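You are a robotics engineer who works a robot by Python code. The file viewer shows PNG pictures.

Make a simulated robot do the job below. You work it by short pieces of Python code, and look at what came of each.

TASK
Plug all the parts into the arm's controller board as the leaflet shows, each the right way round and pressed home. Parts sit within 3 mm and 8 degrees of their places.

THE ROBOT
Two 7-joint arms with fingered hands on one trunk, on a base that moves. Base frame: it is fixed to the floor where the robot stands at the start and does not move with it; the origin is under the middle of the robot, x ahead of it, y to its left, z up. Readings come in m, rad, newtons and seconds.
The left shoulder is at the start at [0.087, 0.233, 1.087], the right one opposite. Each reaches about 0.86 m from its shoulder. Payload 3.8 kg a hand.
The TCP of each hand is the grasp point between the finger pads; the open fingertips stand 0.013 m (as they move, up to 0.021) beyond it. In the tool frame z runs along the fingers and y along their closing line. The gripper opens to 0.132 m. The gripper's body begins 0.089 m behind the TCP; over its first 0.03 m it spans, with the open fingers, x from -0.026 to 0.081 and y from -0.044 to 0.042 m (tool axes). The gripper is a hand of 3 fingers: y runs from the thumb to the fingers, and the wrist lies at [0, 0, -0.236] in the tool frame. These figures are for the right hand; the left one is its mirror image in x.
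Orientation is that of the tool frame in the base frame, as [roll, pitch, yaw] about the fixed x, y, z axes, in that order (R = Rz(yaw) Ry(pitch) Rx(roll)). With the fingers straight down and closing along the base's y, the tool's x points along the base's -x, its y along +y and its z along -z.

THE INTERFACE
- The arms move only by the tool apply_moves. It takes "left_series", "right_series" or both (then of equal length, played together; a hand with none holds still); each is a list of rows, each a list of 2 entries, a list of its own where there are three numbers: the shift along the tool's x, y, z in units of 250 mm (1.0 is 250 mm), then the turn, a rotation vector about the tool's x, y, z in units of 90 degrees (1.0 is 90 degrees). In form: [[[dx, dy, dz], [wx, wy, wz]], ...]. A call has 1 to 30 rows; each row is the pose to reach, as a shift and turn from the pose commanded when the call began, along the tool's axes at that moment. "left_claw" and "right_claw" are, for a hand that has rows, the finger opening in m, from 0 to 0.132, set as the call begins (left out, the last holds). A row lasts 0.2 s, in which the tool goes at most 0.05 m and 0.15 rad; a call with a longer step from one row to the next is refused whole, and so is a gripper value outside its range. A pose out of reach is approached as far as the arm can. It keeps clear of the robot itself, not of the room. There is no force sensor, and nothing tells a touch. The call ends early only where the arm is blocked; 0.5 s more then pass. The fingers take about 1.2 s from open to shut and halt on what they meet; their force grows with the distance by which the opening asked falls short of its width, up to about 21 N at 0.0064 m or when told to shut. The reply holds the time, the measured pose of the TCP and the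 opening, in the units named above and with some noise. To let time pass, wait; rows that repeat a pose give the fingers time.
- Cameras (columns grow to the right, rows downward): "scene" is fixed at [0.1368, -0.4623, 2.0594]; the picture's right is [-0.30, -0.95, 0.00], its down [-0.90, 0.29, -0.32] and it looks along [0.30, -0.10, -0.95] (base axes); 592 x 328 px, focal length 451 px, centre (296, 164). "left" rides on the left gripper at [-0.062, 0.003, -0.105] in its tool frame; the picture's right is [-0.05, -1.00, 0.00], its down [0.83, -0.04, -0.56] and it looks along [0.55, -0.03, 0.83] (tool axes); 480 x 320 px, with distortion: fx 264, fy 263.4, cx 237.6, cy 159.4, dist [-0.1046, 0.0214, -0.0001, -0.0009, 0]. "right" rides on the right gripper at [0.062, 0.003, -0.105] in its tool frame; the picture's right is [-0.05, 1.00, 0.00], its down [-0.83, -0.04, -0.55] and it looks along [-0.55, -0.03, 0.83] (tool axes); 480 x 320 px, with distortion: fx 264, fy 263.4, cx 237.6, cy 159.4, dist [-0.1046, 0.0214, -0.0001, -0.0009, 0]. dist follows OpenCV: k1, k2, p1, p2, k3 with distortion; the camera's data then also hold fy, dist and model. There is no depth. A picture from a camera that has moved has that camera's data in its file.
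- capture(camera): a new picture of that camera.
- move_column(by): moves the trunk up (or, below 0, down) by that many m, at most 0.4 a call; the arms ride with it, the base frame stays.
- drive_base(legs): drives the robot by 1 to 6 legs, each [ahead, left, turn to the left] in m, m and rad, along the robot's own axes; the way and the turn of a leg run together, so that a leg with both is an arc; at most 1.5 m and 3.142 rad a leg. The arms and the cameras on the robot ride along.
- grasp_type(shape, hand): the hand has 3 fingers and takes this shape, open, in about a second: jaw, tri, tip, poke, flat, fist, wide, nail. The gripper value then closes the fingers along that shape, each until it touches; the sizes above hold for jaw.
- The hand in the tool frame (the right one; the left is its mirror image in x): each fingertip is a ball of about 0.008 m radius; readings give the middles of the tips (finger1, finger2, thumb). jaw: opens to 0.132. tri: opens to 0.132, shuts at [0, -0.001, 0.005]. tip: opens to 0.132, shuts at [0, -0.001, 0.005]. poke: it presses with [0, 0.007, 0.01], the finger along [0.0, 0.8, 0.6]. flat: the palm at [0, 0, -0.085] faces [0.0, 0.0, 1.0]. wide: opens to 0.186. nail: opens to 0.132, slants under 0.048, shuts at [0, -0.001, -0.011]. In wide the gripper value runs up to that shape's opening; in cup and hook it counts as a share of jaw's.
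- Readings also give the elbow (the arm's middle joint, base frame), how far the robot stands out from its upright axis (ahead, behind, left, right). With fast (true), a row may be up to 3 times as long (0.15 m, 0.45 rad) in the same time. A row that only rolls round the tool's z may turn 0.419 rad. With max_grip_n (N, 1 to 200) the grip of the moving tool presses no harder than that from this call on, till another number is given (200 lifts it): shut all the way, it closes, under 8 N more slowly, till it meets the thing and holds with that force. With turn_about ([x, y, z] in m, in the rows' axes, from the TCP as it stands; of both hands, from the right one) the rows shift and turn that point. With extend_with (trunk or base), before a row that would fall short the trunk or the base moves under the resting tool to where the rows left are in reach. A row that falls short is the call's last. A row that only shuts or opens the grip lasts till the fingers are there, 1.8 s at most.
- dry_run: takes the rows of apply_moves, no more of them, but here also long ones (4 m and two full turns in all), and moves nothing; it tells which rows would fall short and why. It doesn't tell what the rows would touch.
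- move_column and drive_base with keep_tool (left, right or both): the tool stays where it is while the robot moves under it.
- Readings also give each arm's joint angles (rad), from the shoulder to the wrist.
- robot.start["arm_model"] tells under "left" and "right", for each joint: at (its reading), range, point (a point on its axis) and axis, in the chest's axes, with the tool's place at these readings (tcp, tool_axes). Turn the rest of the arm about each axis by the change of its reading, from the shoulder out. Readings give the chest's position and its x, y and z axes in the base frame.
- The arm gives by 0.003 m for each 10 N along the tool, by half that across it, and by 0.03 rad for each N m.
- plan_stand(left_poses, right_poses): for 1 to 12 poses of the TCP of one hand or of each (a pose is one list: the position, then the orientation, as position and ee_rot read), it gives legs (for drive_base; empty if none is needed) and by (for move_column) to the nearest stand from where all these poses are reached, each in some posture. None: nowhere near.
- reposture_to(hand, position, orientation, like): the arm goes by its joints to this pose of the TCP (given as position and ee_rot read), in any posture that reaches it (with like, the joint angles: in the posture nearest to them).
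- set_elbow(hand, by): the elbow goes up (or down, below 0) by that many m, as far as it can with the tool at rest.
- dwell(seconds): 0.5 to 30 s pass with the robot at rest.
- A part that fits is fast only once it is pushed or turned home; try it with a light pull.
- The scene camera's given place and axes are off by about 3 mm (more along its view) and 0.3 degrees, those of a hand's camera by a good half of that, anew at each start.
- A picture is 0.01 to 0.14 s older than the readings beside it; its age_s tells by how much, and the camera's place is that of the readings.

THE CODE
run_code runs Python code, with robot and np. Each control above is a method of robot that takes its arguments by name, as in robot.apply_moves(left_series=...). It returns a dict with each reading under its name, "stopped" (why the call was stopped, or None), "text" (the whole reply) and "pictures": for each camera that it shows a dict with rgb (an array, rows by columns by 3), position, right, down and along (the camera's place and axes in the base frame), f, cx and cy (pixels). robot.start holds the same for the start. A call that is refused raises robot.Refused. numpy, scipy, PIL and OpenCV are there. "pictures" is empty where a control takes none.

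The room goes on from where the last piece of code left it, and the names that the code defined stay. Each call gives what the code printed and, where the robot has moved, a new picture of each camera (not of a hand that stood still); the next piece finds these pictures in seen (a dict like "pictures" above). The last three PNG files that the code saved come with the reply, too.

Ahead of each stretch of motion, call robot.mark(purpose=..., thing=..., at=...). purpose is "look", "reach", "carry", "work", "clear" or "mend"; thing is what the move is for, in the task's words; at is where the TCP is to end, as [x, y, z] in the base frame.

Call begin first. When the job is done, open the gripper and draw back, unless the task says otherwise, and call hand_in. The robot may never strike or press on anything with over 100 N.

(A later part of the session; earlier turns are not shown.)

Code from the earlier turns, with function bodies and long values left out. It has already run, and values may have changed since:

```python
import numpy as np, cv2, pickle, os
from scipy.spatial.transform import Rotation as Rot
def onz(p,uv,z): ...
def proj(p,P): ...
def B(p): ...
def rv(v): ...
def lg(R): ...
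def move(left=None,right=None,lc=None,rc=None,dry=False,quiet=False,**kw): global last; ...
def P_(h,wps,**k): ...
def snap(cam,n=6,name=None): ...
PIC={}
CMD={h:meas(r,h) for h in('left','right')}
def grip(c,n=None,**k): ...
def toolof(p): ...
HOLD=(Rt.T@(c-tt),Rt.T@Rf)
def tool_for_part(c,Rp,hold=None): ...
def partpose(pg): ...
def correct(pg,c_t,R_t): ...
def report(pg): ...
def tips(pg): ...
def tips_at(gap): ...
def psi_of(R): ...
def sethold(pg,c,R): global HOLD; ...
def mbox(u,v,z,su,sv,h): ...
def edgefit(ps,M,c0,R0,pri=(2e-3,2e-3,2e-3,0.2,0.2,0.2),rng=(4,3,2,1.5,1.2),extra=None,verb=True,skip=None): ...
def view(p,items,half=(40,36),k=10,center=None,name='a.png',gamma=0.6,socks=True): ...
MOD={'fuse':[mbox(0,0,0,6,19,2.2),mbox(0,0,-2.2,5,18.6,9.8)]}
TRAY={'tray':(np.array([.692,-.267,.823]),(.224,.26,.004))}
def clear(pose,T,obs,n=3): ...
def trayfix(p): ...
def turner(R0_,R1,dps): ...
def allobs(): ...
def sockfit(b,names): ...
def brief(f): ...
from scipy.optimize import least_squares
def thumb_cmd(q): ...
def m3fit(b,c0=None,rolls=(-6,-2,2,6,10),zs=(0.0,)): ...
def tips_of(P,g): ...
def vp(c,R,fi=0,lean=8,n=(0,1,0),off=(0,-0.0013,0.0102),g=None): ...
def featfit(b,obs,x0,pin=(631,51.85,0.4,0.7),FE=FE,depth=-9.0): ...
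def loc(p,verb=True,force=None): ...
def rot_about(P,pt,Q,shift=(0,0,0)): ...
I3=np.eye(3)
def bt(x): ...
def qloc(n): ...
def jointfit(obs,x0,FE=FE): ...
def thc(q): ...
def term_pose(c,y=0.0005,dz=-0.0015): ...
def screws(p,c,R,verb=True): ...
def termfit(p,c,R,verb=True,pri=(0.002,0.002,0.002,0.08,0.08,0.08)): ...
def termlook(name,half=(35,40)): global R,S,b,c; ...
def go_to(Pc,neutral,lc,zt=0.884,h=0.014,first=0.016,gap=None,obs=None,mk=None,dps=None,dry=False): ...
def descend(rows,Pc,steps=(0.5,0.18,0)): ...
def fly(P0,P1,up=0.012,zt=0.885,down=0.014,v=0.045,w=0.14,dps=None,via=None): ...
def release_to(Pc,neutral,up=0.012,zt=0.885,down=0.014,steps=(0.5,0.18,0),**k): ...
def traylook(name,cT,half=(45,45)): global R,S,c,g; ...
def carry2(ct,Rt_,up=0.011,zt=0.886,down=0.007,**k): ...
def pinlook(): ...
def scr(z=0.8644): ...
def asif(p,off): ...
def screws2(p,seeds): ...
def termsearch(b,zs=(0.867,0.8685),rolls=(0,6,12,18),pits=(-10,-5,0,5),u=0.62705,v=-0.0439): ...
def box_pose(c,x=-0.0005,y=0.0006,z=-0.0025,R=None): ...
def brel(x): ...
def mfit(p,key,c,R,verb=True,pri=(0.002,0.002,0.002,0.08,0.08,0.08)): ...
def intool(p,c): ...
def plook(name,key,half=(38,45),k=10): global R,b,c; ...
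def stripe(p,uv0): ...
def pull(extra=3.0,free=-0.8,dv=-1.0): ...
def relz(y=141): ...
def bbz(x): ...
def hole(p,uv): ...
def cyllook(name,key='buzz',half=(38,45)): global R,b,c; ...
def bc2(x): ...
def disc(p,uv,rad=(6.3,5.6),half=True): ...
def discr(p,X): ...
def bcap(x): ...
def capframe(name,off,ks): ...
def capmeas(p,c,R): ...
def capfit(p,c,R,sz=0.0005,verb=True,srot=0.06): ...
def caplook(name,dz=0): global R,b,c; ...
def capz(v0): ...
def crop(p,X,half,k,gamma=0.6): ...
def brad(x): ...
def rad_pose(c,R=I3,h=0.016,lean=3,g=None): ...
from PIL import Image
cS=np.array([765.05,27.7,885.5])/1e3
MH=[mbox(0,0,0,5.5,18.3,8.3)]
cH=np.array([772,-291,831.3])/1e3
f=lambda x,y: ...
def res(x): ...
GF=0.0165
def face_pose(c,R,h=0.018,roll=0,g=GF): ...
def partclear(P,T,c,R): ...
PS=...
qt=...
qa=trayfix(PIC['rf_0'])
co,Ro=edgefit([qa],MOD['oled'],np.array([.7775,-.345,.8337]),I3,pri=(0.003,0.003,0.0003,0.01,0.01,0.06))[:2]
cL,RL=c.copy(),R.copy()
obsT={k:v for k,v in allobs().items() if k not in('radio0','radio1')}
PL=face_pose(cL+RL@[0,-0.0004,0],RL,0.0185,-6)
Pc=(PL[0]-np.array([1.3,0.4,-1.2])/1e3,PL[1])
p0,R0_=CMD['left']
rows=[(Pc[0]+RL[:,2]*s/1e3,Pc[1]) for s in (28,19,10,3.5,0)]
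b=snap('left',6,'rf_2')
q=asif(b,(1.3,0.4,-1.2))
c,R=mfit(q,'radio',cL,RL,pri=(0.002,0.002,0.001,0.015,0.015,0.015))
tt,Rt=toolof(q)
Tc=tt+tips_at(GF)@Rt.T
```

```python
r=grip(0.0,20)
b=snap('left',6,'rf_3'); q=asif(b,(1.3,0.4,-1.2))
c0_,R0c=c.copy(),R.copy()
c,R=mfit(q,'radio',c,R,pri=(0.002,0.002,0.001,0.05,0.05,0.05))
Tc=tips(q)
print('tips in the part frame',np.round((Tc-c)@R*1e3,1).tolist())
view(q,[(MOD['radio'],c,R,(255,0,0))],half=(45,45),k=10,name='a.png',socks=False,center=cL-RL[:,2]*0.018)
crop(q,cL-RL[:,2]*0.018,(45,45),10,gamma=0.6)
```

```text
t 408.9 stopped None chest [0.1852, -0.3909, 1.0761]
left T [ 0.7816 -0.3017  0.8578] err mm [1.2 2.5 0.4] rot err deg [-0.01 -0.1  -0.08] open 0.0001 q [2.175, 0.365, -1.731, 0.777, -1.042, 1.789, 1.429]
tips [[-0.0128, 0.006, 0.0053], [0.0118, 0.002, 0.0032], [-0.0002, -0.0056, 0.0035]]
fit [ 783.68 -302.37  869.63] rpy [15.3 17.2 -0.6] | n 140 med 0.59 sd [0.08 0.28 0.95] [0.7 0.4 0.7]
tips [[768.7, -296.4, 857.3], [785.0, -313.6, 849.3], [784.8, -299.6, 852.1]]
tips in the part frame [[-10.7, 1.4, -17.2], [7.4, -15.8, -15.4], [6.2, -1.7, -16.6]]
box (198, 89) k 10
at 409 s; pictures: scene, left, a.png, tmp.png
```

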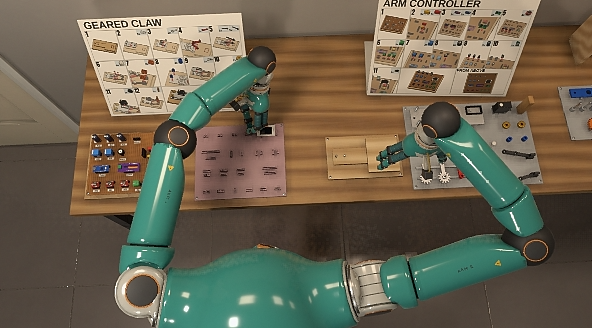

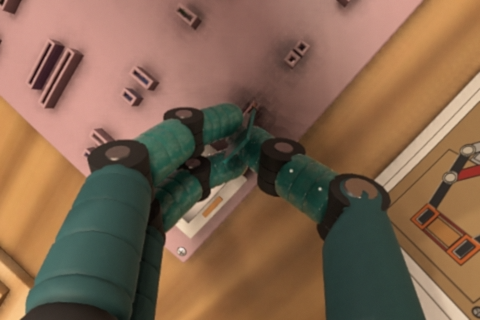

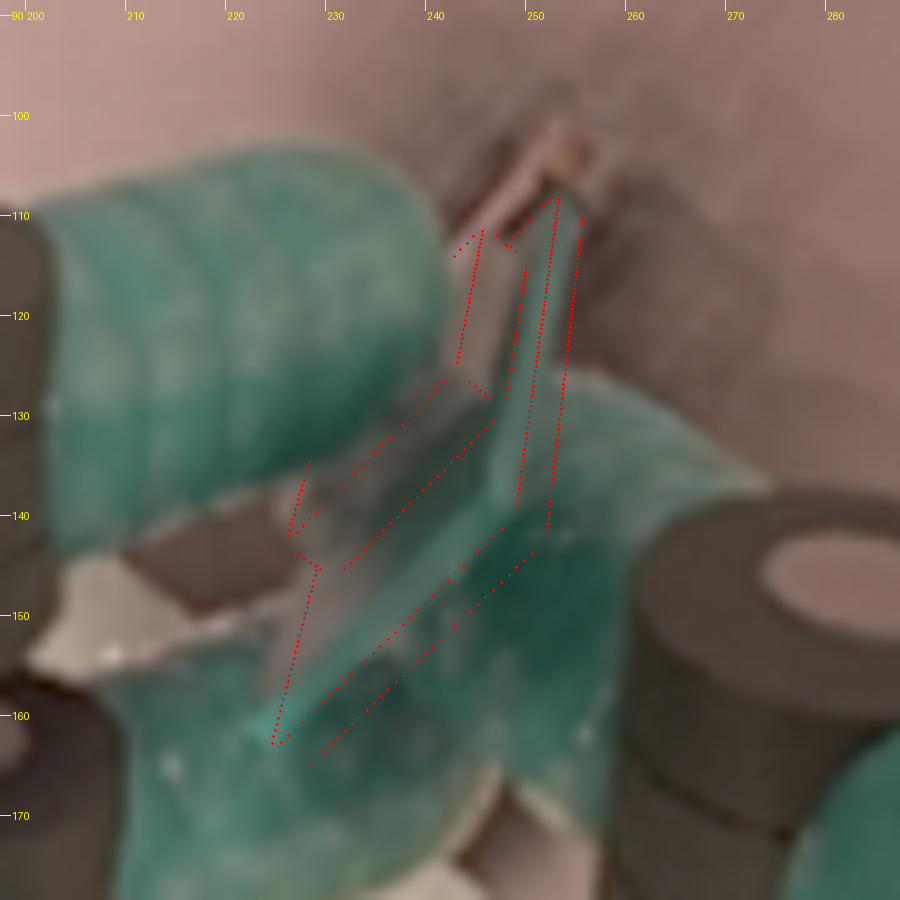

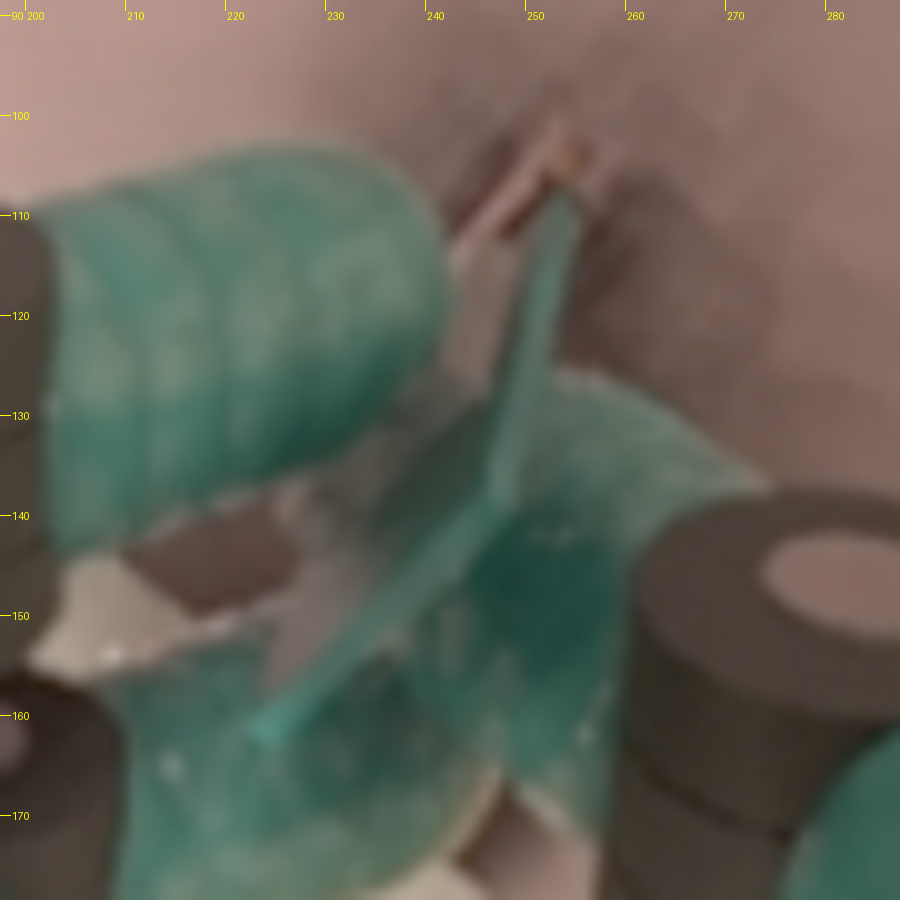

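```python
FR={'tL':(0,7.9,0),'tR':(0,-7.9,0),'bL':(0,7.9,-33.5),'cT':(-3.6,5.95,-12),'cB':(-3.6,5.95,-27.9)}
def cornerfit(q,obs,c,R,zs=0.7,rs=0.05):
    def res(x):
        Rr=rv(x[3:])@R;cc=c+x[:3]/1e3
        o=[(proj(q,(cc+Rr@np.array(FR[k])/1e3)[None])[0]-uv)/0.5 for k,uv in obs.items()]
        al=(c-q['position']);al/=np.linalg.norm(al)
        return np.r_[np.ravel(o),x[:3]@al/zs,x[3:]/rs]
    o=least_squares(res,np.zeros(6));cc,Rr=c+o.x[:3]/1e3,rv(o.x[3:])@R
    print(np.round(cc*1e3,2),np.round(Rot.from_matrix(Rr).as_euler('xyz',degrees=True),1),np.round(o.fun,1));return cc,Rr
c,R=cornerfit(q,{'tL':(247.8,139.3),'tR':(224.0,162.3),'bL':(254.0,108.7),'cT':(241.5,124.5)},c0_,R0c)
c,R=edgefit([q],MOD['radio'],c,R,pri=(0.001,0.001,0.0007,0.03,0.03,0.03),rng=(1.5,1.2))[:2]
print('tips in the part frame',np.round((Tc-c)@R*1e3,1).tolist())
view(q,[(MOD['radio'],c,R,(255,0,0))],half=(40,40),k=10,name='b.png',socks=False,center=cL-RL[:,2]*0.018)
sethold(q,c,R)
p0,R0_=CMD['left']
robot.mark(purpose='carry',thing='radio module',at=B(PS[0]))
r=move(left=[(p0+R[:,2]*s/1e3,R0_) for s in (2,5.5,8)])
b=snap('left',6,'rf_4'); q=asif(b,(1.3,0.4,-1.2)); print(b['read']['left_fingertips'])
c,R=partpose(q); report(q)
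c,R=edgefit([q],MOD['radio'],c,R,pri=(0.001,0.001,0.0007,0.03,0.03,0.03),rng=(2,1.5,1.2))[:2]
view(q,[(MOD['radio'],c,R,(255,0,0))],half=(40,40),k=10,name='a.png',socks=False,center=c-R[:,2]*0.018)
```

```text
[ 782.36 -302.42  869.32] [14.7 15.3 -1.1] [ 0.6 -0.4 -0.8  1.3  0.3 -0.2 -0.1 -0.6  0.8 -0.8 -0.6 -0.1]
fit [ 782.1  -302.54  869.27] rpy [15.3 14.7 -1.1] | n 197 med 0.15 sd [0.05 0.21 0.65] [0.6 0.3 0.4]
tips in the part frame [[-10.0, 1.7, -16.1], [8.1, -15.5, -15.0], [6.9, -1.4, -16.1]]
box (203, 94) k 10
t 409.9 stopped None chest [0.1852, -0.391, 1.0761]
left T [ 0.7837 -0.3044  0.8633] err mm [ 1.4  1.9 -1.6] rot err deg [-0.04 -0.06 -0.17] open 0.0001 q [2.183, 0.354, -1.728, 0.75, -1.04, 1.806, 1.419]
[[-0.0126, 0.0046, 0.0043], [0.0123, -0.0003, 0.0033], [-0.0007, -0.0048, 0.0032]]
part [ 784.03 -304.69  876.74] [15.3 14.8 -1.1]
fit [ 784.02 -304.92  876.8 ] rpy [14.3 16.1 -2.4] | n 134 med 0.44 sd [0.09 0.25 0.67] [0.9 0.4 0.7]
box (199, 92) k 10
at 410 s; pictures: scene, left, b.png, a.png
```

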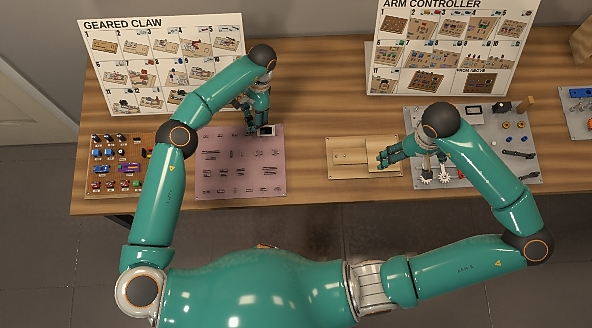

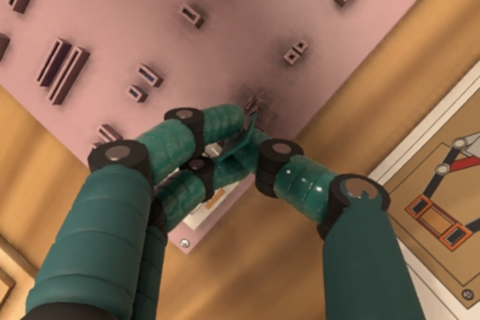

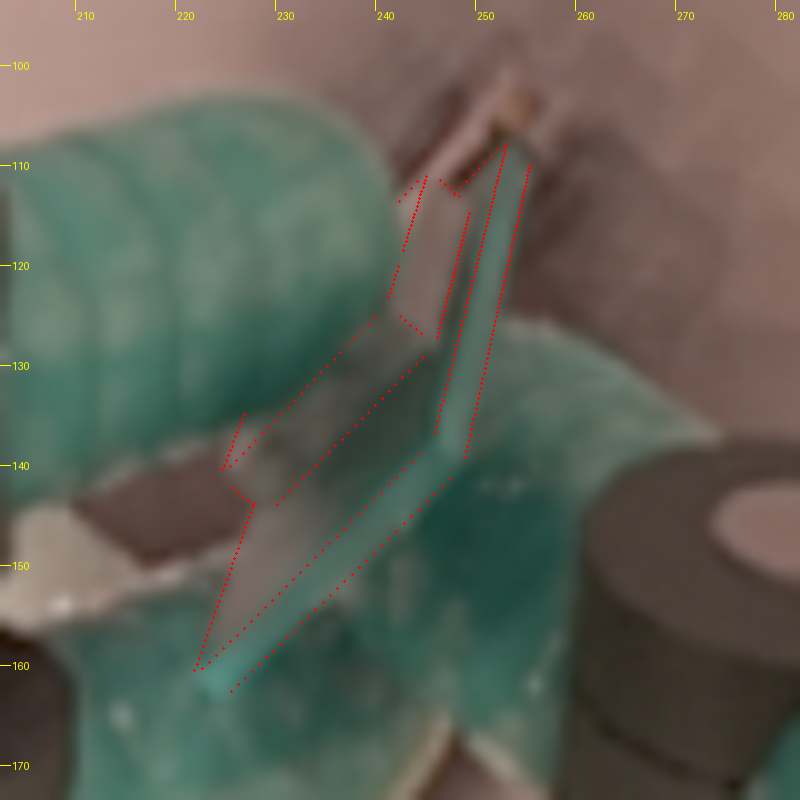

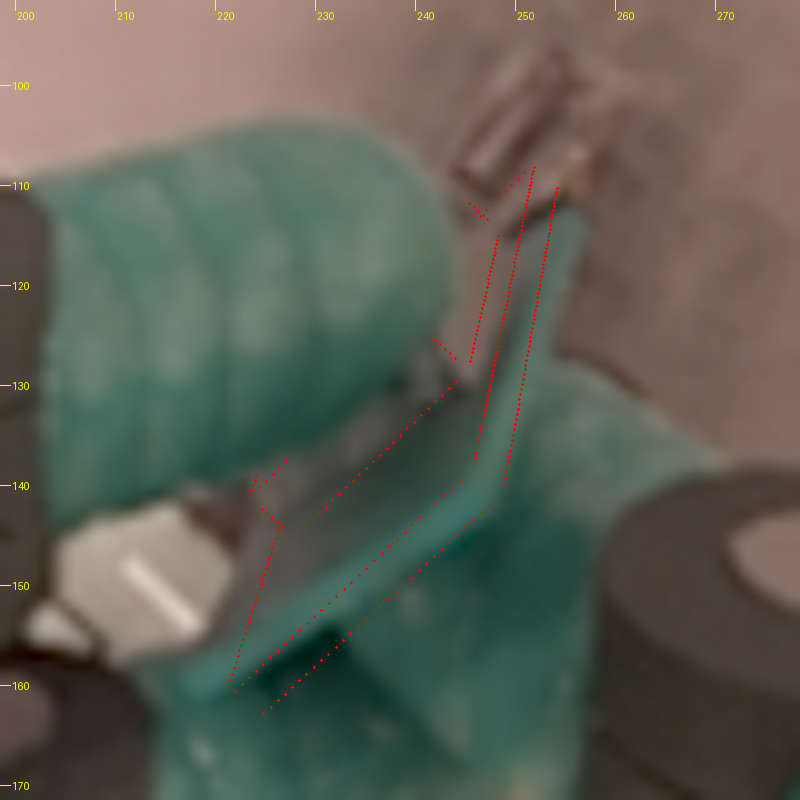

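```python
import time
c,R=cornerfit(q,{'tL':(247.0,142.0),'tR':(218.0,160.3),'bL':(255.6,112.3)},*partpose(q),zs=0.5,rs=0.15)
c,R=edgefit([q],MOD['radio'],c,R,pri=(0.001,0.001,0.0007,0.03,0.03,0.03),rng=(1.5,1.2))[:2]
view(q,[(MOD['radio'],c,R,(255,0,0))],half=(40,40),k=10,name='b.png',socks=False,center=c-R[:,2]*0.018)
time.sleep(1.5)
b=snap('left',8,'rf_5'); q=asif(b,(1.3,0.4,-1.2)); print(b['read']['left_fingertips'])
c,R=edgefit([q],MOD['radio'],c,R,pri=(0.001,0.001,0.0007,0.03,0.03,0.03),rng=(2,1.5,1.2))[:2]
view(q,[(MOD['radio'],c,R,(255,0,0))],half=(40,40),k=10,name='a.png',socks=False,center=c-R[:,2]*0.018)
Tc=tips(q);print('tips in the part frame',np.round((Tc-c)@R*1e3,1).tolist())
```

```text
[ 783.24 -305.51  876.86] [ 12.2  15.7 -12.8] [ 0.2 -0.3 -0.3  0.4  0.1 -0.1  0.2 -0.3  0.2 -1.3]
fit [ 783.06 -305.43  877.03] rpy [ 14.4  15.4 -11.7] | n 179 med 0.17 sd [0.06 0.2  0.66] [0.7 0.3 0.4]
box (199, 92) k 10
[[-0.0126, 0.0046, 0.0043], [0.0123, -0.0003, 0.0033], [-0.0007, -0.0048, 0.0032]]
fit [ 783.06 -305.44  877.15] rpy [ 14.8  15.4 -11.5] | n 181 med 0.13 sd [0.05 0.2  0.65] [0.7 0.3 0.4]
box (199, 91) k 10
tips [[772.2, -298.0, 865.3], [788.9, -314.7, 856.0], [785.9, -301.9, 860.2]]
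tips in the part frame [[-8.6, 1.2, -15.4], [12.9, -12.3, -15.7], [6.5, -0.2, -16.3]]
at 410 s; pictures: b.png, a.png
```

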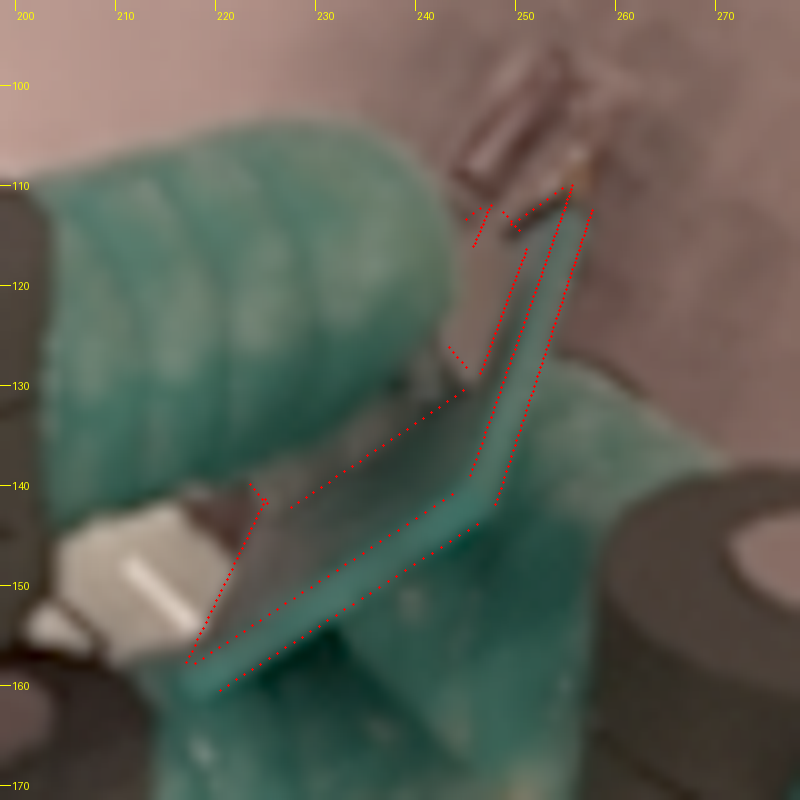

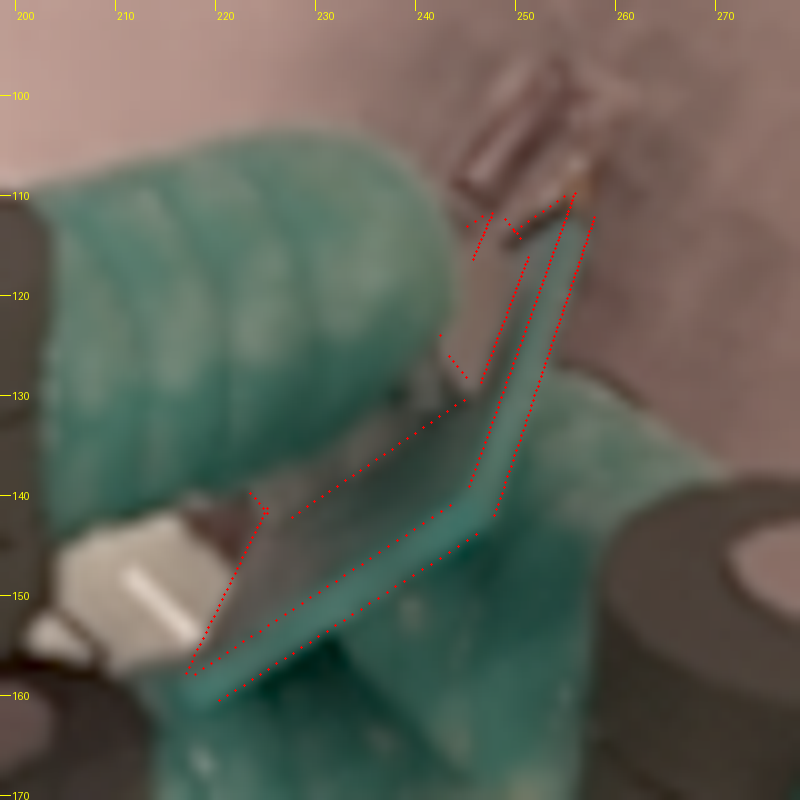

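```python
sethold(q,c,R)
Tt=np.array([[-0.0124,0.0046,0.0043],[0.012,0.0,0.0033],[-0.0003,-0.0048,0.0032]])
cHov=np.array([765.05,27.8,850+43.4+4.5])/1e3
P=tool_for_part(cHov,I3); Pc=(P[0]-np.array([0.2,0.9,-0.5])/1e3,P[1])
PSeat=tool_for_part(cS,I3); print('psi',psi_of(P[1]),'z',np.round(P[1][:,2],2),clear(PSeat,Tt,obsT),clear(PSeat,tips_at(0.033),obsT))
p0,R0_=CMD['left']; Rs=turner(R0_,Pc[1],(psi_of(Pc[1])-psi_of(R0_)+180)%360-180)
hv=Pc[0]+[0,0,0.005]
rows=P_('left',[(p0+[0,0.004,0.014],Rs(.06),.025),(np.array([p0[0]-.005,p0[1]+0.05,0.893]),Rs(.3)),(np.array([hv[0],hv[1]-0.05,0.900]),Rs(.92)),(hv+[0,-0.006,0.007],Rs(1),.03),(hv,Rs(1),.012)],v=0.038,w=0.1)
rows=descend(rows,Pc,(0.35,0))
for p in rows: print(np.round(p[0]*1e3,1),round(psi_of(p[1]),1),clear(p,Tt,obsT,1),'pins',np.round((p[0]+p[1]@(HOLD[0]+HOLD[1]@[0,0,-.0434]))*1e3,1))
r=move(left=rows,dry=True)
```

```text
psi -133.3 z [-0.14 -0.13 -0.98] [(8.7, 'radio0_b', 'th'), (14.4, 'cC3_b', 'th'), (16.7, 'board_b', 'th')] [(11.8, 'cC3_b', 'th'), (11.9, 'radio0_b', 'th'), (13.8, 'board_b', 'th')]
[ 782.1 -302.4  871.9] -142.3 [(20.4, 'oled', 'f2')] pins [ 772.9 -289.1  844.7]
[ 780.  -280.1  885.4] -141.1 [(36.8, 'hradio', 'f2')] pins [ 771.1 -268.2  857.4]
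[ 777.2 -244.7  892.6] -139.6 [(51.1, 'hradio', 'f2')] pins [ 768.9 -234.4  863.8]
[ 775.6 -208.   894.5] -138.6 [(54.1, 'tray', 'f2')] pins [ 767.9 -198.8  865.2]
[ 774.3 -171.2  895.6] -137.7 [(55.7, 'tray', 'f2')] pins [ 767.1 -162.9  865.9]
[ 773.  -134.4  896.7] -136.8 [(57.3, 'tray', 'f2')] pins [ 766.4 -127.1  866.6]
[771.7 -97.5 897.8] -135.8 [(45.7, 'board_b', 'th')] pins [765.6 -91.2 867.4]
[770.3 -60.7 899. ] -134.9 [(37.0, 'oled1_b', 'f1')] pins [764.9 -55.4 868.2]
[769.3 -25.8 899.5] -134.1 [(32.0, 'Fred_b', 'f1')] pins [764.5 -21.4 868.5]
[769.1   3.6 898.3] -133.6 [(31.5, 'oled0_b', 'f1')] pins [764.7   7.5 867.2]
[769.1  20.3 894. ] -133.3 [(28.5, 'cC3_b', 'f1')] pins [764.8  23.9 862.8]
[769.1  23.2 891.2] -133.3 [(24.6, 'cC3_b', 'f1')] pins [764.8  26.9 860. ]
[769.1  23.2 887.9] -133.3 [(23.1, 'radio0_b', 'th')] pins [764.8  26.9 856.8]
[769.1  23.2 886.2] -133.3 [(21.3, 'radio0_b', 'th')] pins [764.8  26.9 855. ]
14 rows; every row is in reach
left fingertips at the last pose, as now bent (base frame): [[0.737, -0.171, 0.883], [0.754, -0.189, 0.884], [0.752, -0.176, 0.883]]
at 410 s; pictures: scene
```

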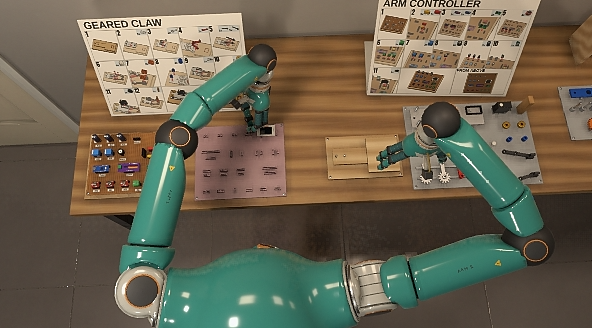

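```python
r=move(left=rows)
plook('ra_b1','radio',half=(42,52),k=9)
sockfit(b,['radio'])
print('pins',[np.round(c*1e3+R@[0,y,-43.4],2) for y in (6.35,0,-6.35)]); print(b['read']['left_fingertips'])
crop(b,np.array([.765,.028,.856]),(25,25),16,gamma=0.6)
```

```text
t 413.0 stopped None chest [0.1854, -0.391, 1.0756]
left T [0.768  0.025  0.8881] err mm [-1.1  1.8  1.9] rot err deg [ 0.22 -0.06  0.23] open 0.0001 q [2.126, 1.449, -1.742, 1.482, -1.098, 1.463, 1.22]
cell 0 0 cost 0.109 next 0.178 | tool-cmd mm [ 0.09  1.   -0.06] deg [0.18 0.02 0.23]
part [764.93  27.85 898.35] [0.2 0.  0.2]
fit [765.26  27.75 897.68] rpy [-1.7 -1.5 -0.1] | n 153 med 0.18 sd [0.41 0.72 1.28] [0.9 0.4 0.6]
box (192, 94) k 9
['radio'] [0.19 0.42 0.  ]
pins [array([766.39,  32.84, 854.13]), array([766.37,  26.49, 854.31]), array([766.36,  20.14, 854.5 ])]
[[-0.0126, 0.0046, 0.0043], [0.0123, -0.0003, 0.0033], [-0.0007, -0.0048, 0.0032]]
at 413 s; pictures: scene, left, a.png, tmp.png
```

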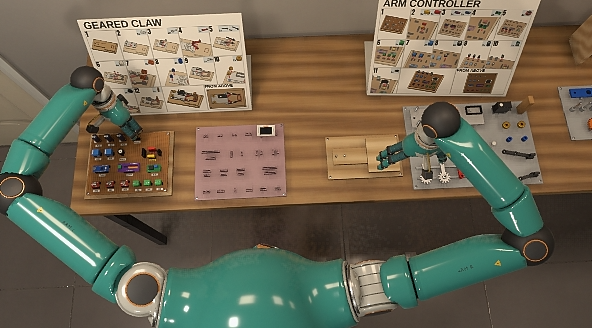

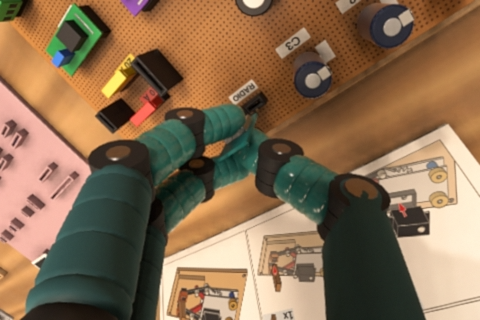

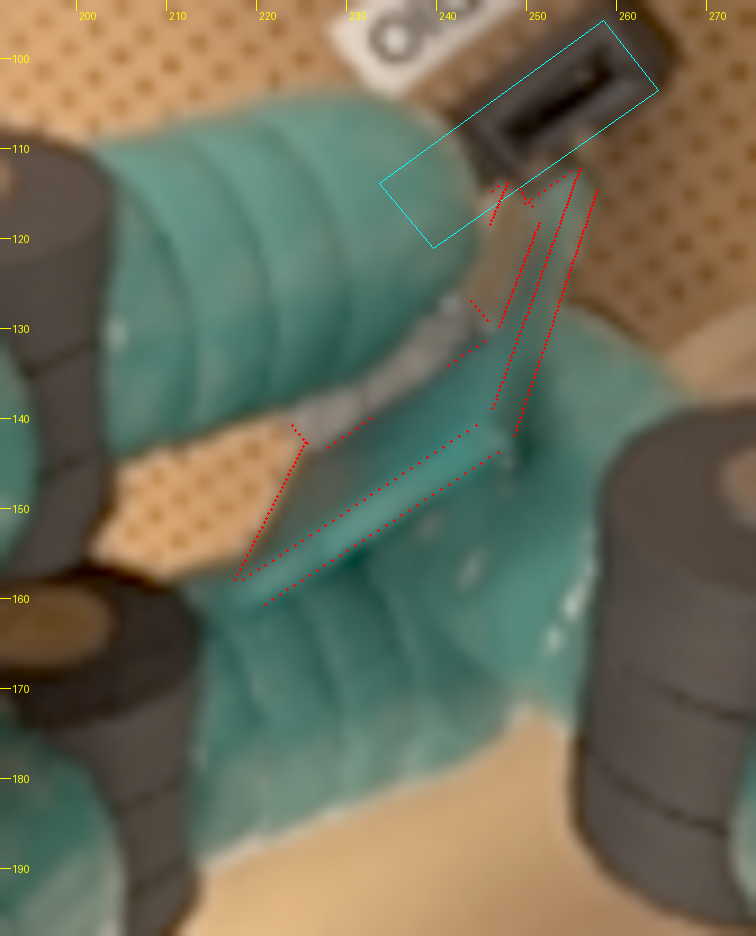

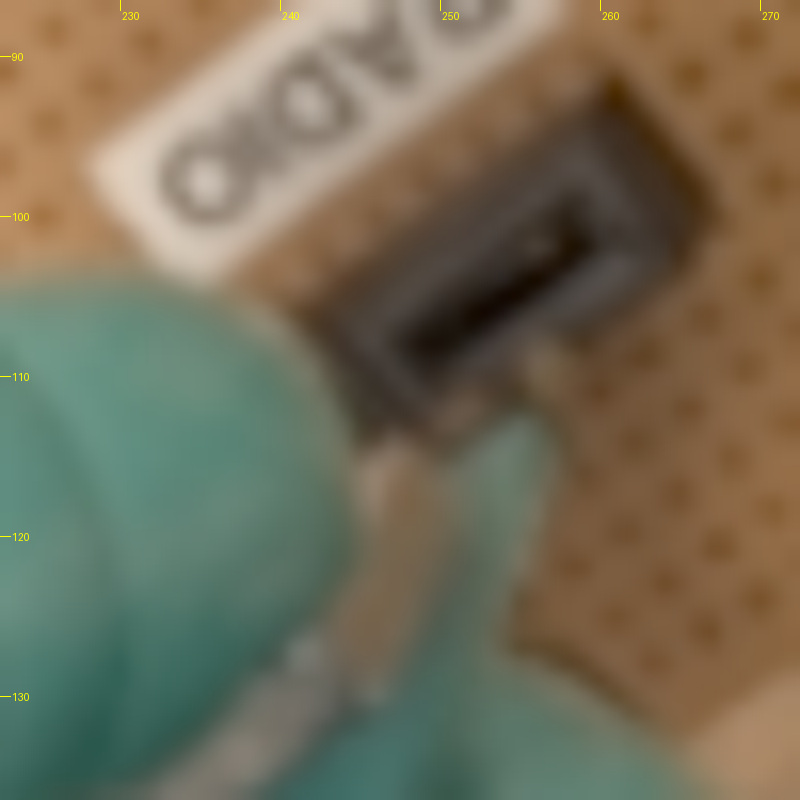

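```python
b=loc(snap('left',24,'ra_b1b'))
ch,Rh=partpose(b)
for nm,(cc,RR) in {'hold':(ch,Rh),'fit':(c,R)}.items():
    print(nm,[np.round(proj(b,(cc+RR@np.array([0,6.35,z])/1e3)[None])[0],1).tolist() for z in (-33.5,-35.7,-43.4)])
print('slot end',np.round(proj(b,np.array([[.76505,.0278+.00635,.850],[.76505,.0278+.00635,.849],[.76505,.0278-.00127,.850]])),1))
def enh(p,box,k,name,lo=None,hi=None,mode='rgb'):
    x0,y0,x1,y1=box; a=p['rgb'][y0:y1,x0:x1].astype(np.float32)
    if mode=='ratio': a=np.repeat(((a[...,0]+a[...,1])/2/(a[...,2]+8))[...,None],3,2)
    else: a=np.sqrt(a)
    lo=np.percentile(a,1) if lo is None else lo; hi=np.percentile(a,99) if hi is None else hi
    a=np.clip((a-lo)/(hi-lo),0,1)*255
    im=Image.fromarray(a.astype(np.uint8)).resize(((x1-x0)*k,(y1-y0)*k),Image.LANCZOS)
    from PIL import ImageDraw
    d=ImageDraw.Draw(im)
    for x in range((x0//5+1)*5,x1,5): d.line([((x-x0+.5)*k,0),((x-x0+.5)*k,8)],fill=(255,255,0)); d.text(((x-x0+.5)*k+2,8),str(x),fill=(255,255,0))
    for y in range((y0//5+1)*5,y1,5): d.line([(0,(y-y0+.5)*k),(8,(y-y0+.5)*k)],fill=(255,255,0)); d.text((10,(y-y0+.5)*k-5),str(y),fill=(255,255,0))
    im.save(name); return im
enh(b,(238,92,270,124),26,'a.png'); enh(PIC['rf_5'],(238,92,270,124),26,'b.png'); enh(PIC['rf_2'],(238,92,270,124),26,'c.png');
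```

```text
cell 0 0 cost 0.110 next 0.179 | tool-cmd mm [ 0.09  1.01 -0.06] deg [0.17 0.02 0.23]
hold [[254.8, 112.1], [255.4, 110.5], [257.3, 105.3]]
fit [[254.7, 114.6], [255.3, 113.2], [257.0, 108.4]]
slot end [[258.3 102.6]
 [258.5 101.9]
 [247.8 110.1]]
at 413 s; pictures: a.png, b.png, c.png
```

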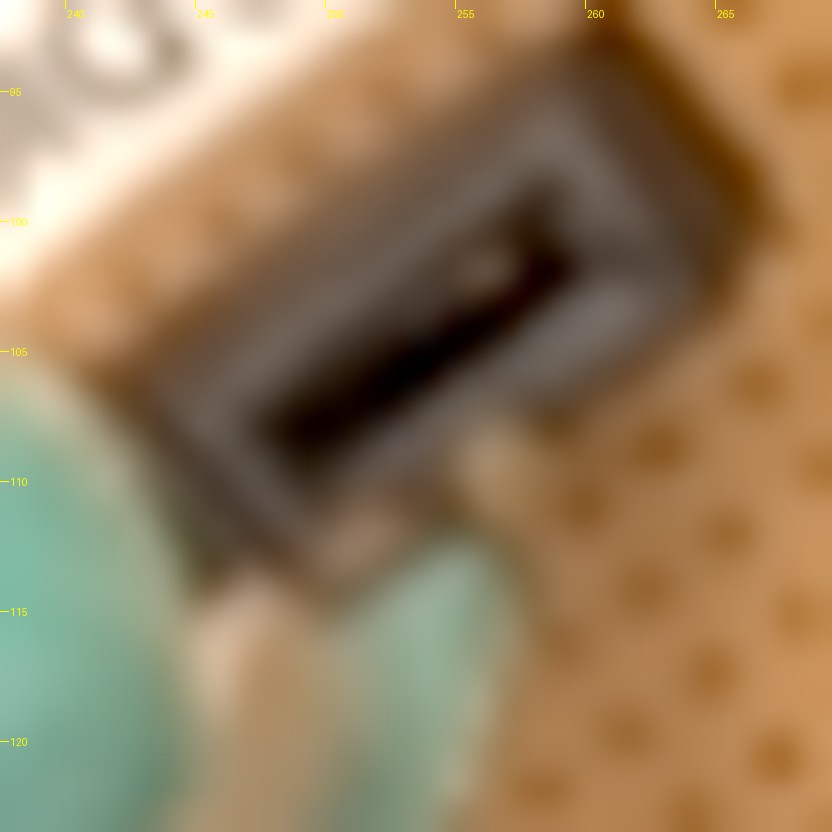

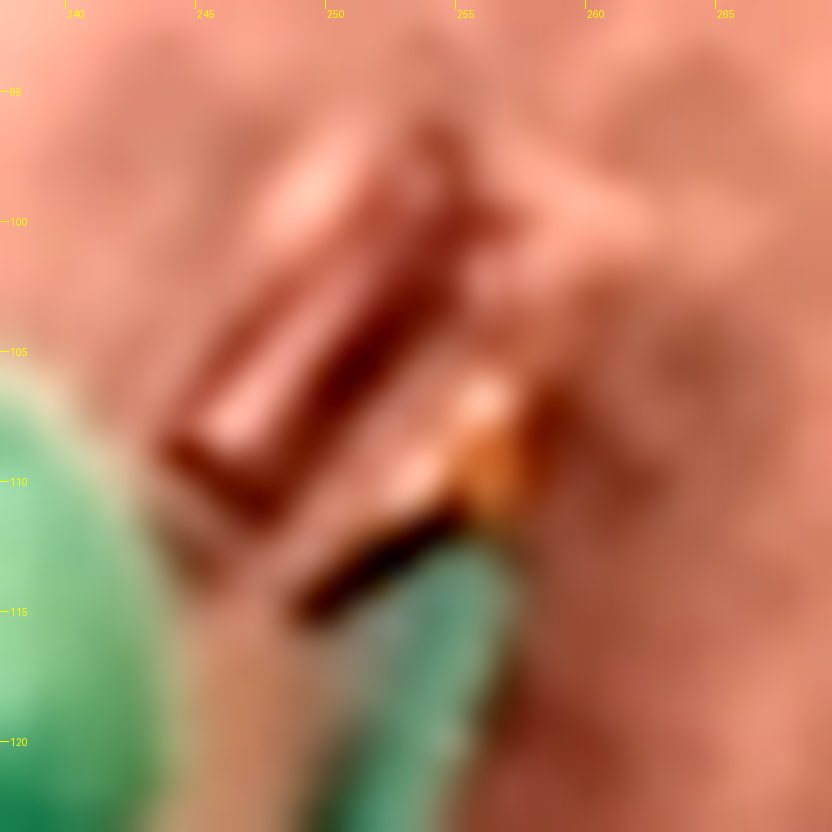

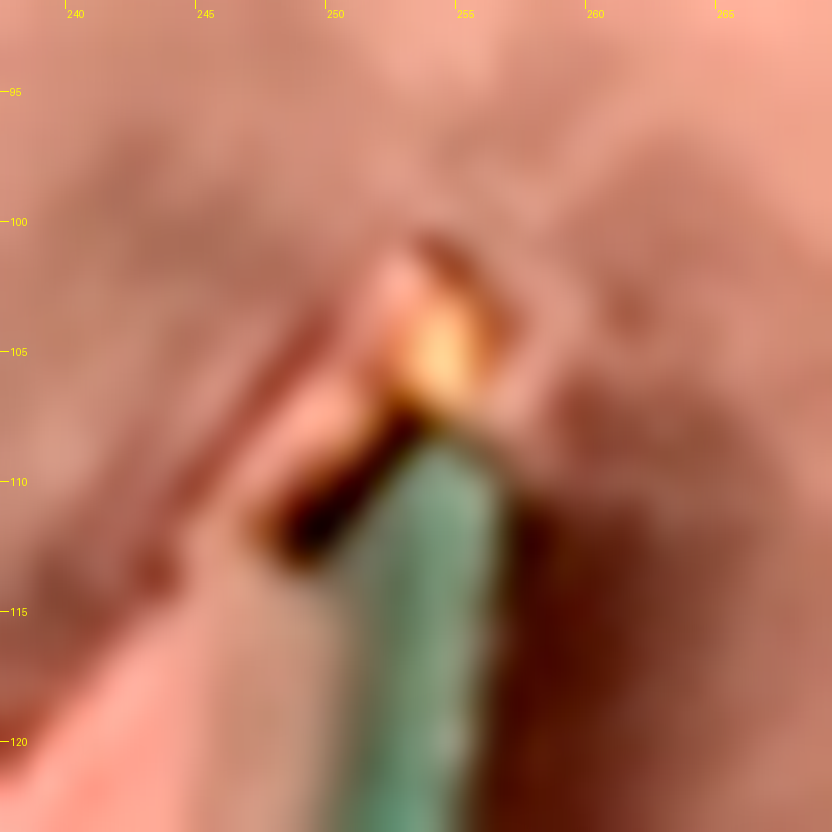

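```python
FR['pT']=(0,6.6,-43.4); FR['sL']=(-1.27,7.6,-33.5)
print(np.round(onz(b,(256.8,107.5),0.8545)*1e3,2))
c2,R2=cornerfit(b,{'tL':(247.0,142.0),'tR':(218.7,159.8),'bL':(255.9,113.3),'pT':(256.8,107.5)},ch,Rh,zs=0.7,rs=0.1)
print('pins',[np.round(c2*1e3+R2@[0,y,-43.4],2) for y in (6.35,0,-6.35)])
# the same edge fit on the tray picture of this hold, for comparison
q5=asif(PIC['rf_5'],(1.3,0.4,-1.2)); sethold(b,c2,R2); c5,R5=partpose(q5)
view(q5,[(MOD['radio'],c5,R5,(255,0,0))],half=(30,36),k=12,name='a.png',socks=False,center=c5-R5[:,2]*0.018)
view(b,[(MOD['radio']+[mbox(0,0,-35.7,0.64,13.3,7.7)],c2,R2,(255,0,0))],half=(30,36),k=12,name='b.png',center=c2-R2[:,2]*0.018)
```

```text
[765.84  33.18 854.5 ]
[765.29  27.75 897.86] [-2.  -0.7 -1. ] [ 0.7 -0.6 -1.1  1.   1.1 -1.  -0.6  0.6  0.8 -0.4 -0.1 -0.2]
pins [array([765.93,  32.6 , 854.27]), array([765.82,  26.26, 854.49]), array([765.7 ,  19.91, 854.71])]
box (209, 97) k 12
box (209, 97) k 12
at 413 s; pictures: a.png, b.png
```

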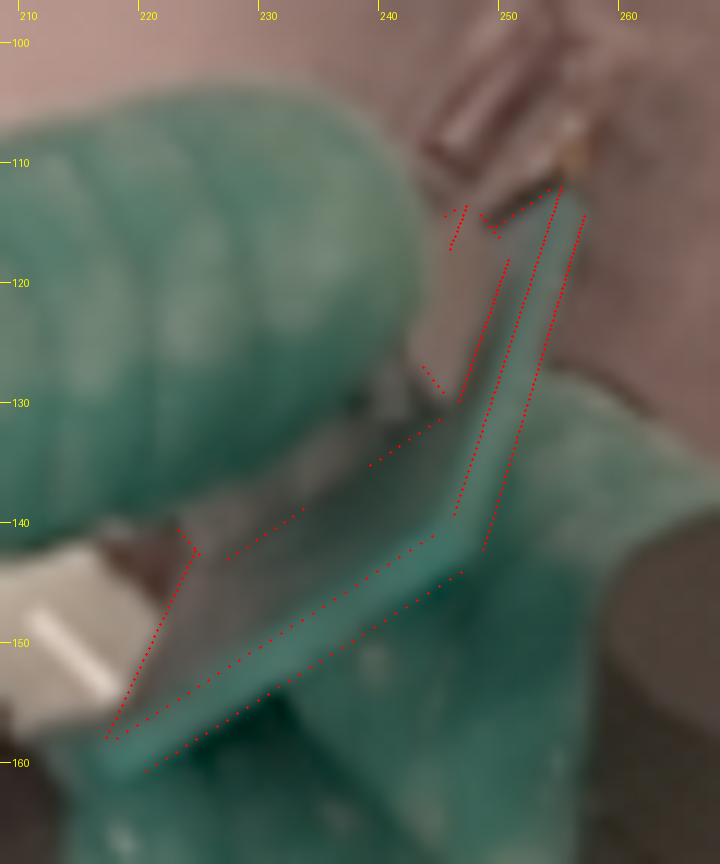

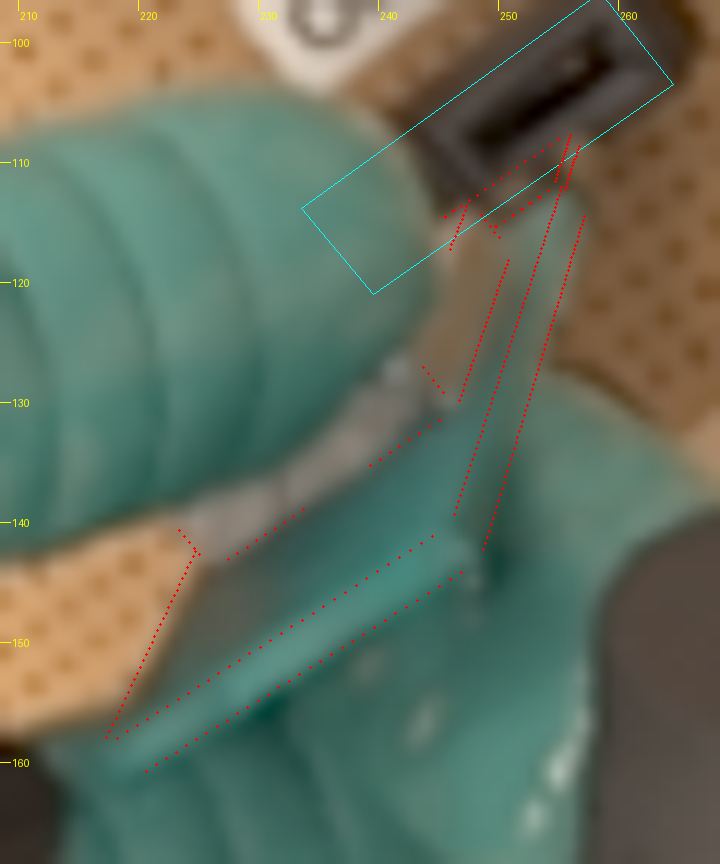

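```python
c2=c2+np.array([0,0.0001,0]); R2=rv(np.radians([-1.8,-0.8,-0.6])); sethold(b,c2,R2)
print(np.round(c2*1e3+R2@[0,0,-43.4],2))
ct=np.array([765.0,27.9,850+43.4+1.2])/1e3
Pc=correct(b,ct,I3); p0,R0_=CMD['left']; print(np.round((Pc[0]-p0)*1e3,2))
r=move(left=[(np.array([Pc[0][0],Pc[0][1],p0[2]-0.001]),Pc[1]),Pc])
b=loc(snap('left',16,'ra_b2')); c,R=report(b)
print('pins',np.round(c*1e3+R@[0,0,-43.4],2))
MP=MOD['radio']+[mbox(0,0,-35.7,0.64,13.3,7.7)]
view(b,[(MP,c,R,(255,0,0))],half=(30,36),k=12,name='b.png',center=c-R[:,2]*0.018)
enh(b,(238,92,270,124),26,'a.png');
```

```text
[765.89  26.49 854.49]
[-0.42  0.46 -3.42]
t 413.7 stopped None chest [0.1854, -0.3909, 1.0756]
left T [0.769  0.0264 0.8851] err mm [0.3 2.8 2.4] rot err deg [0.01 0.   0.02] open 0.0001 q [2.128, 1.431, -1.751, 1.478, -1.115, 1.473, 1.246]
cell 0 0 cost 0.115 next 0.178 | tool-cmd mm [ 0.68  0.5  -0.34] deg [ 0.03 -0.01  0.14]
part [765.59  27.43 894.31] [-0.1 -0.  -0.1]
pins [765.6   27.32 850.91]
box (209, 97) k 12
at 414 s; pictures: scene, left, b.png, a.png
```

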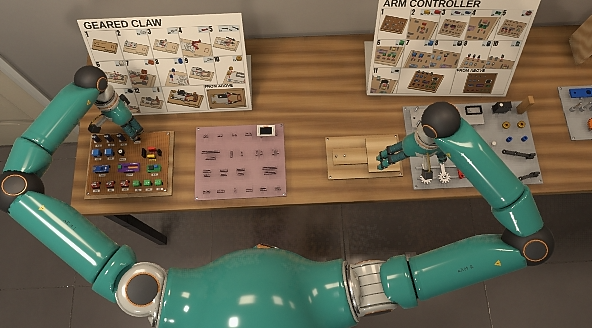

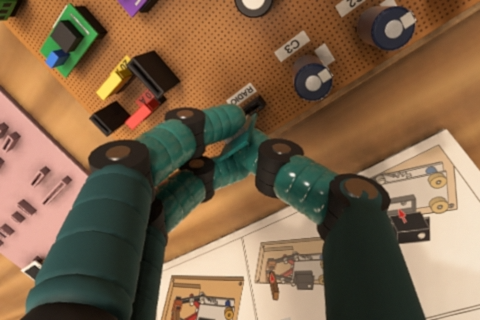

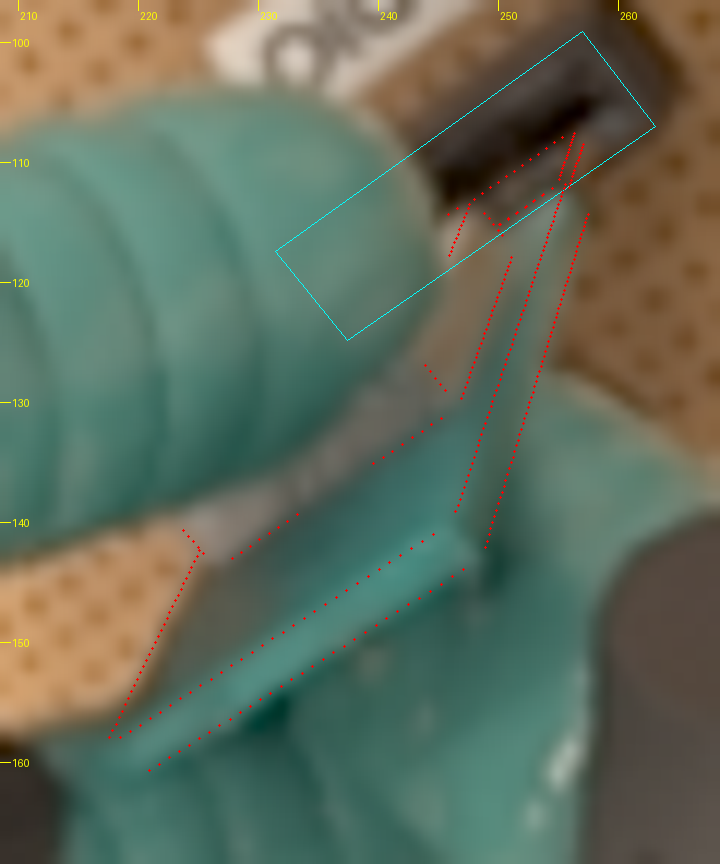

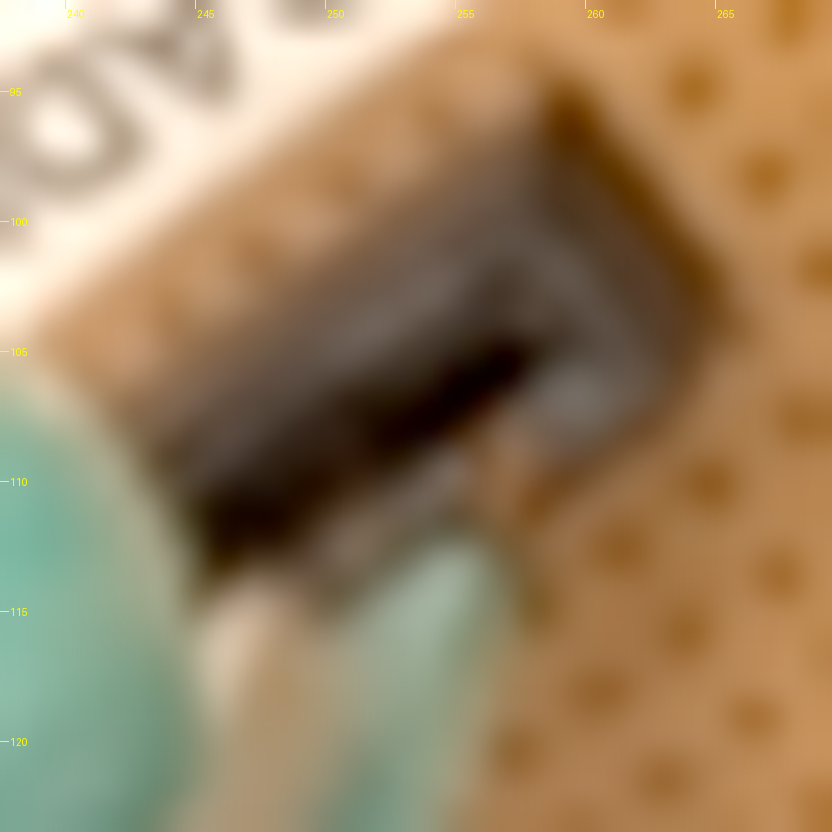

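```python
robot.mark(purpose='work',thing='radio module',at=B(PSeat[0]))
p0,R0_=CMD['left']
r=move(left=[(p0+np.array(d)/1e3,R0_) for d in [(-0.8,0.9,-0.3),(-0.8,0.9,-3),(-0.8,1.0,-6.5)]])
b=loc(snap('left',12,'ra_b3')); c,R=report(b); print(b['read']['left_fingertips'])
c,R=edgefit([b],MOD['radio'],c,R,pri=(0.001,0.001,0.0007,0.03,0.03,0.03),rng=(2,1.5,1.2))[:2]
print('pins',np.round(c*1e3+R@[0,0,-43.4],2))
view(b,[(MP,c,R,(255,0,0))],half=(30,36),k=12,name='b.png',center=c-R[:,2]*0.018)
enh(b,(238,92,270,124),26,'a.png');
```

```text
t 414.6 stopped None chest [0.1849, -0.3911, 1.0757]
left T [0.7673 0.0267 0.8804] err mm [-0.7  2.   4.2] rot err deg [ 0.02 -0.08 -0.04] open 0.0001 q [2.119, 1.433, -1.751, 1.484, -1.119, 1.463, 1.244]
cell 0 0 cost 0.105 next 0.174 | tool-cmd mm [0.22 0.52 2.08] deg [ 0.03 -0.09  0.14]
part [764.31  28.45 890.22] [-0.1 -0.1 -0.1]
[[-0.0126, 0.0046, 0.0043], [0.0123, -0.0003, 0.0033], [-0.0007, -0.0048, 0.0032]]
fit [764.18  28.43 890.18] rpy [-0.4 -1.4  0.2] | n 147 med 0.15 sd [0.19 0.35 0.6 ] [0.7 0.3 0.5]
pins [765.25  28.14 846.8 ]
box (209, 97) k 12
at 415 s; pictures: scene, left, b.png, a.png
```

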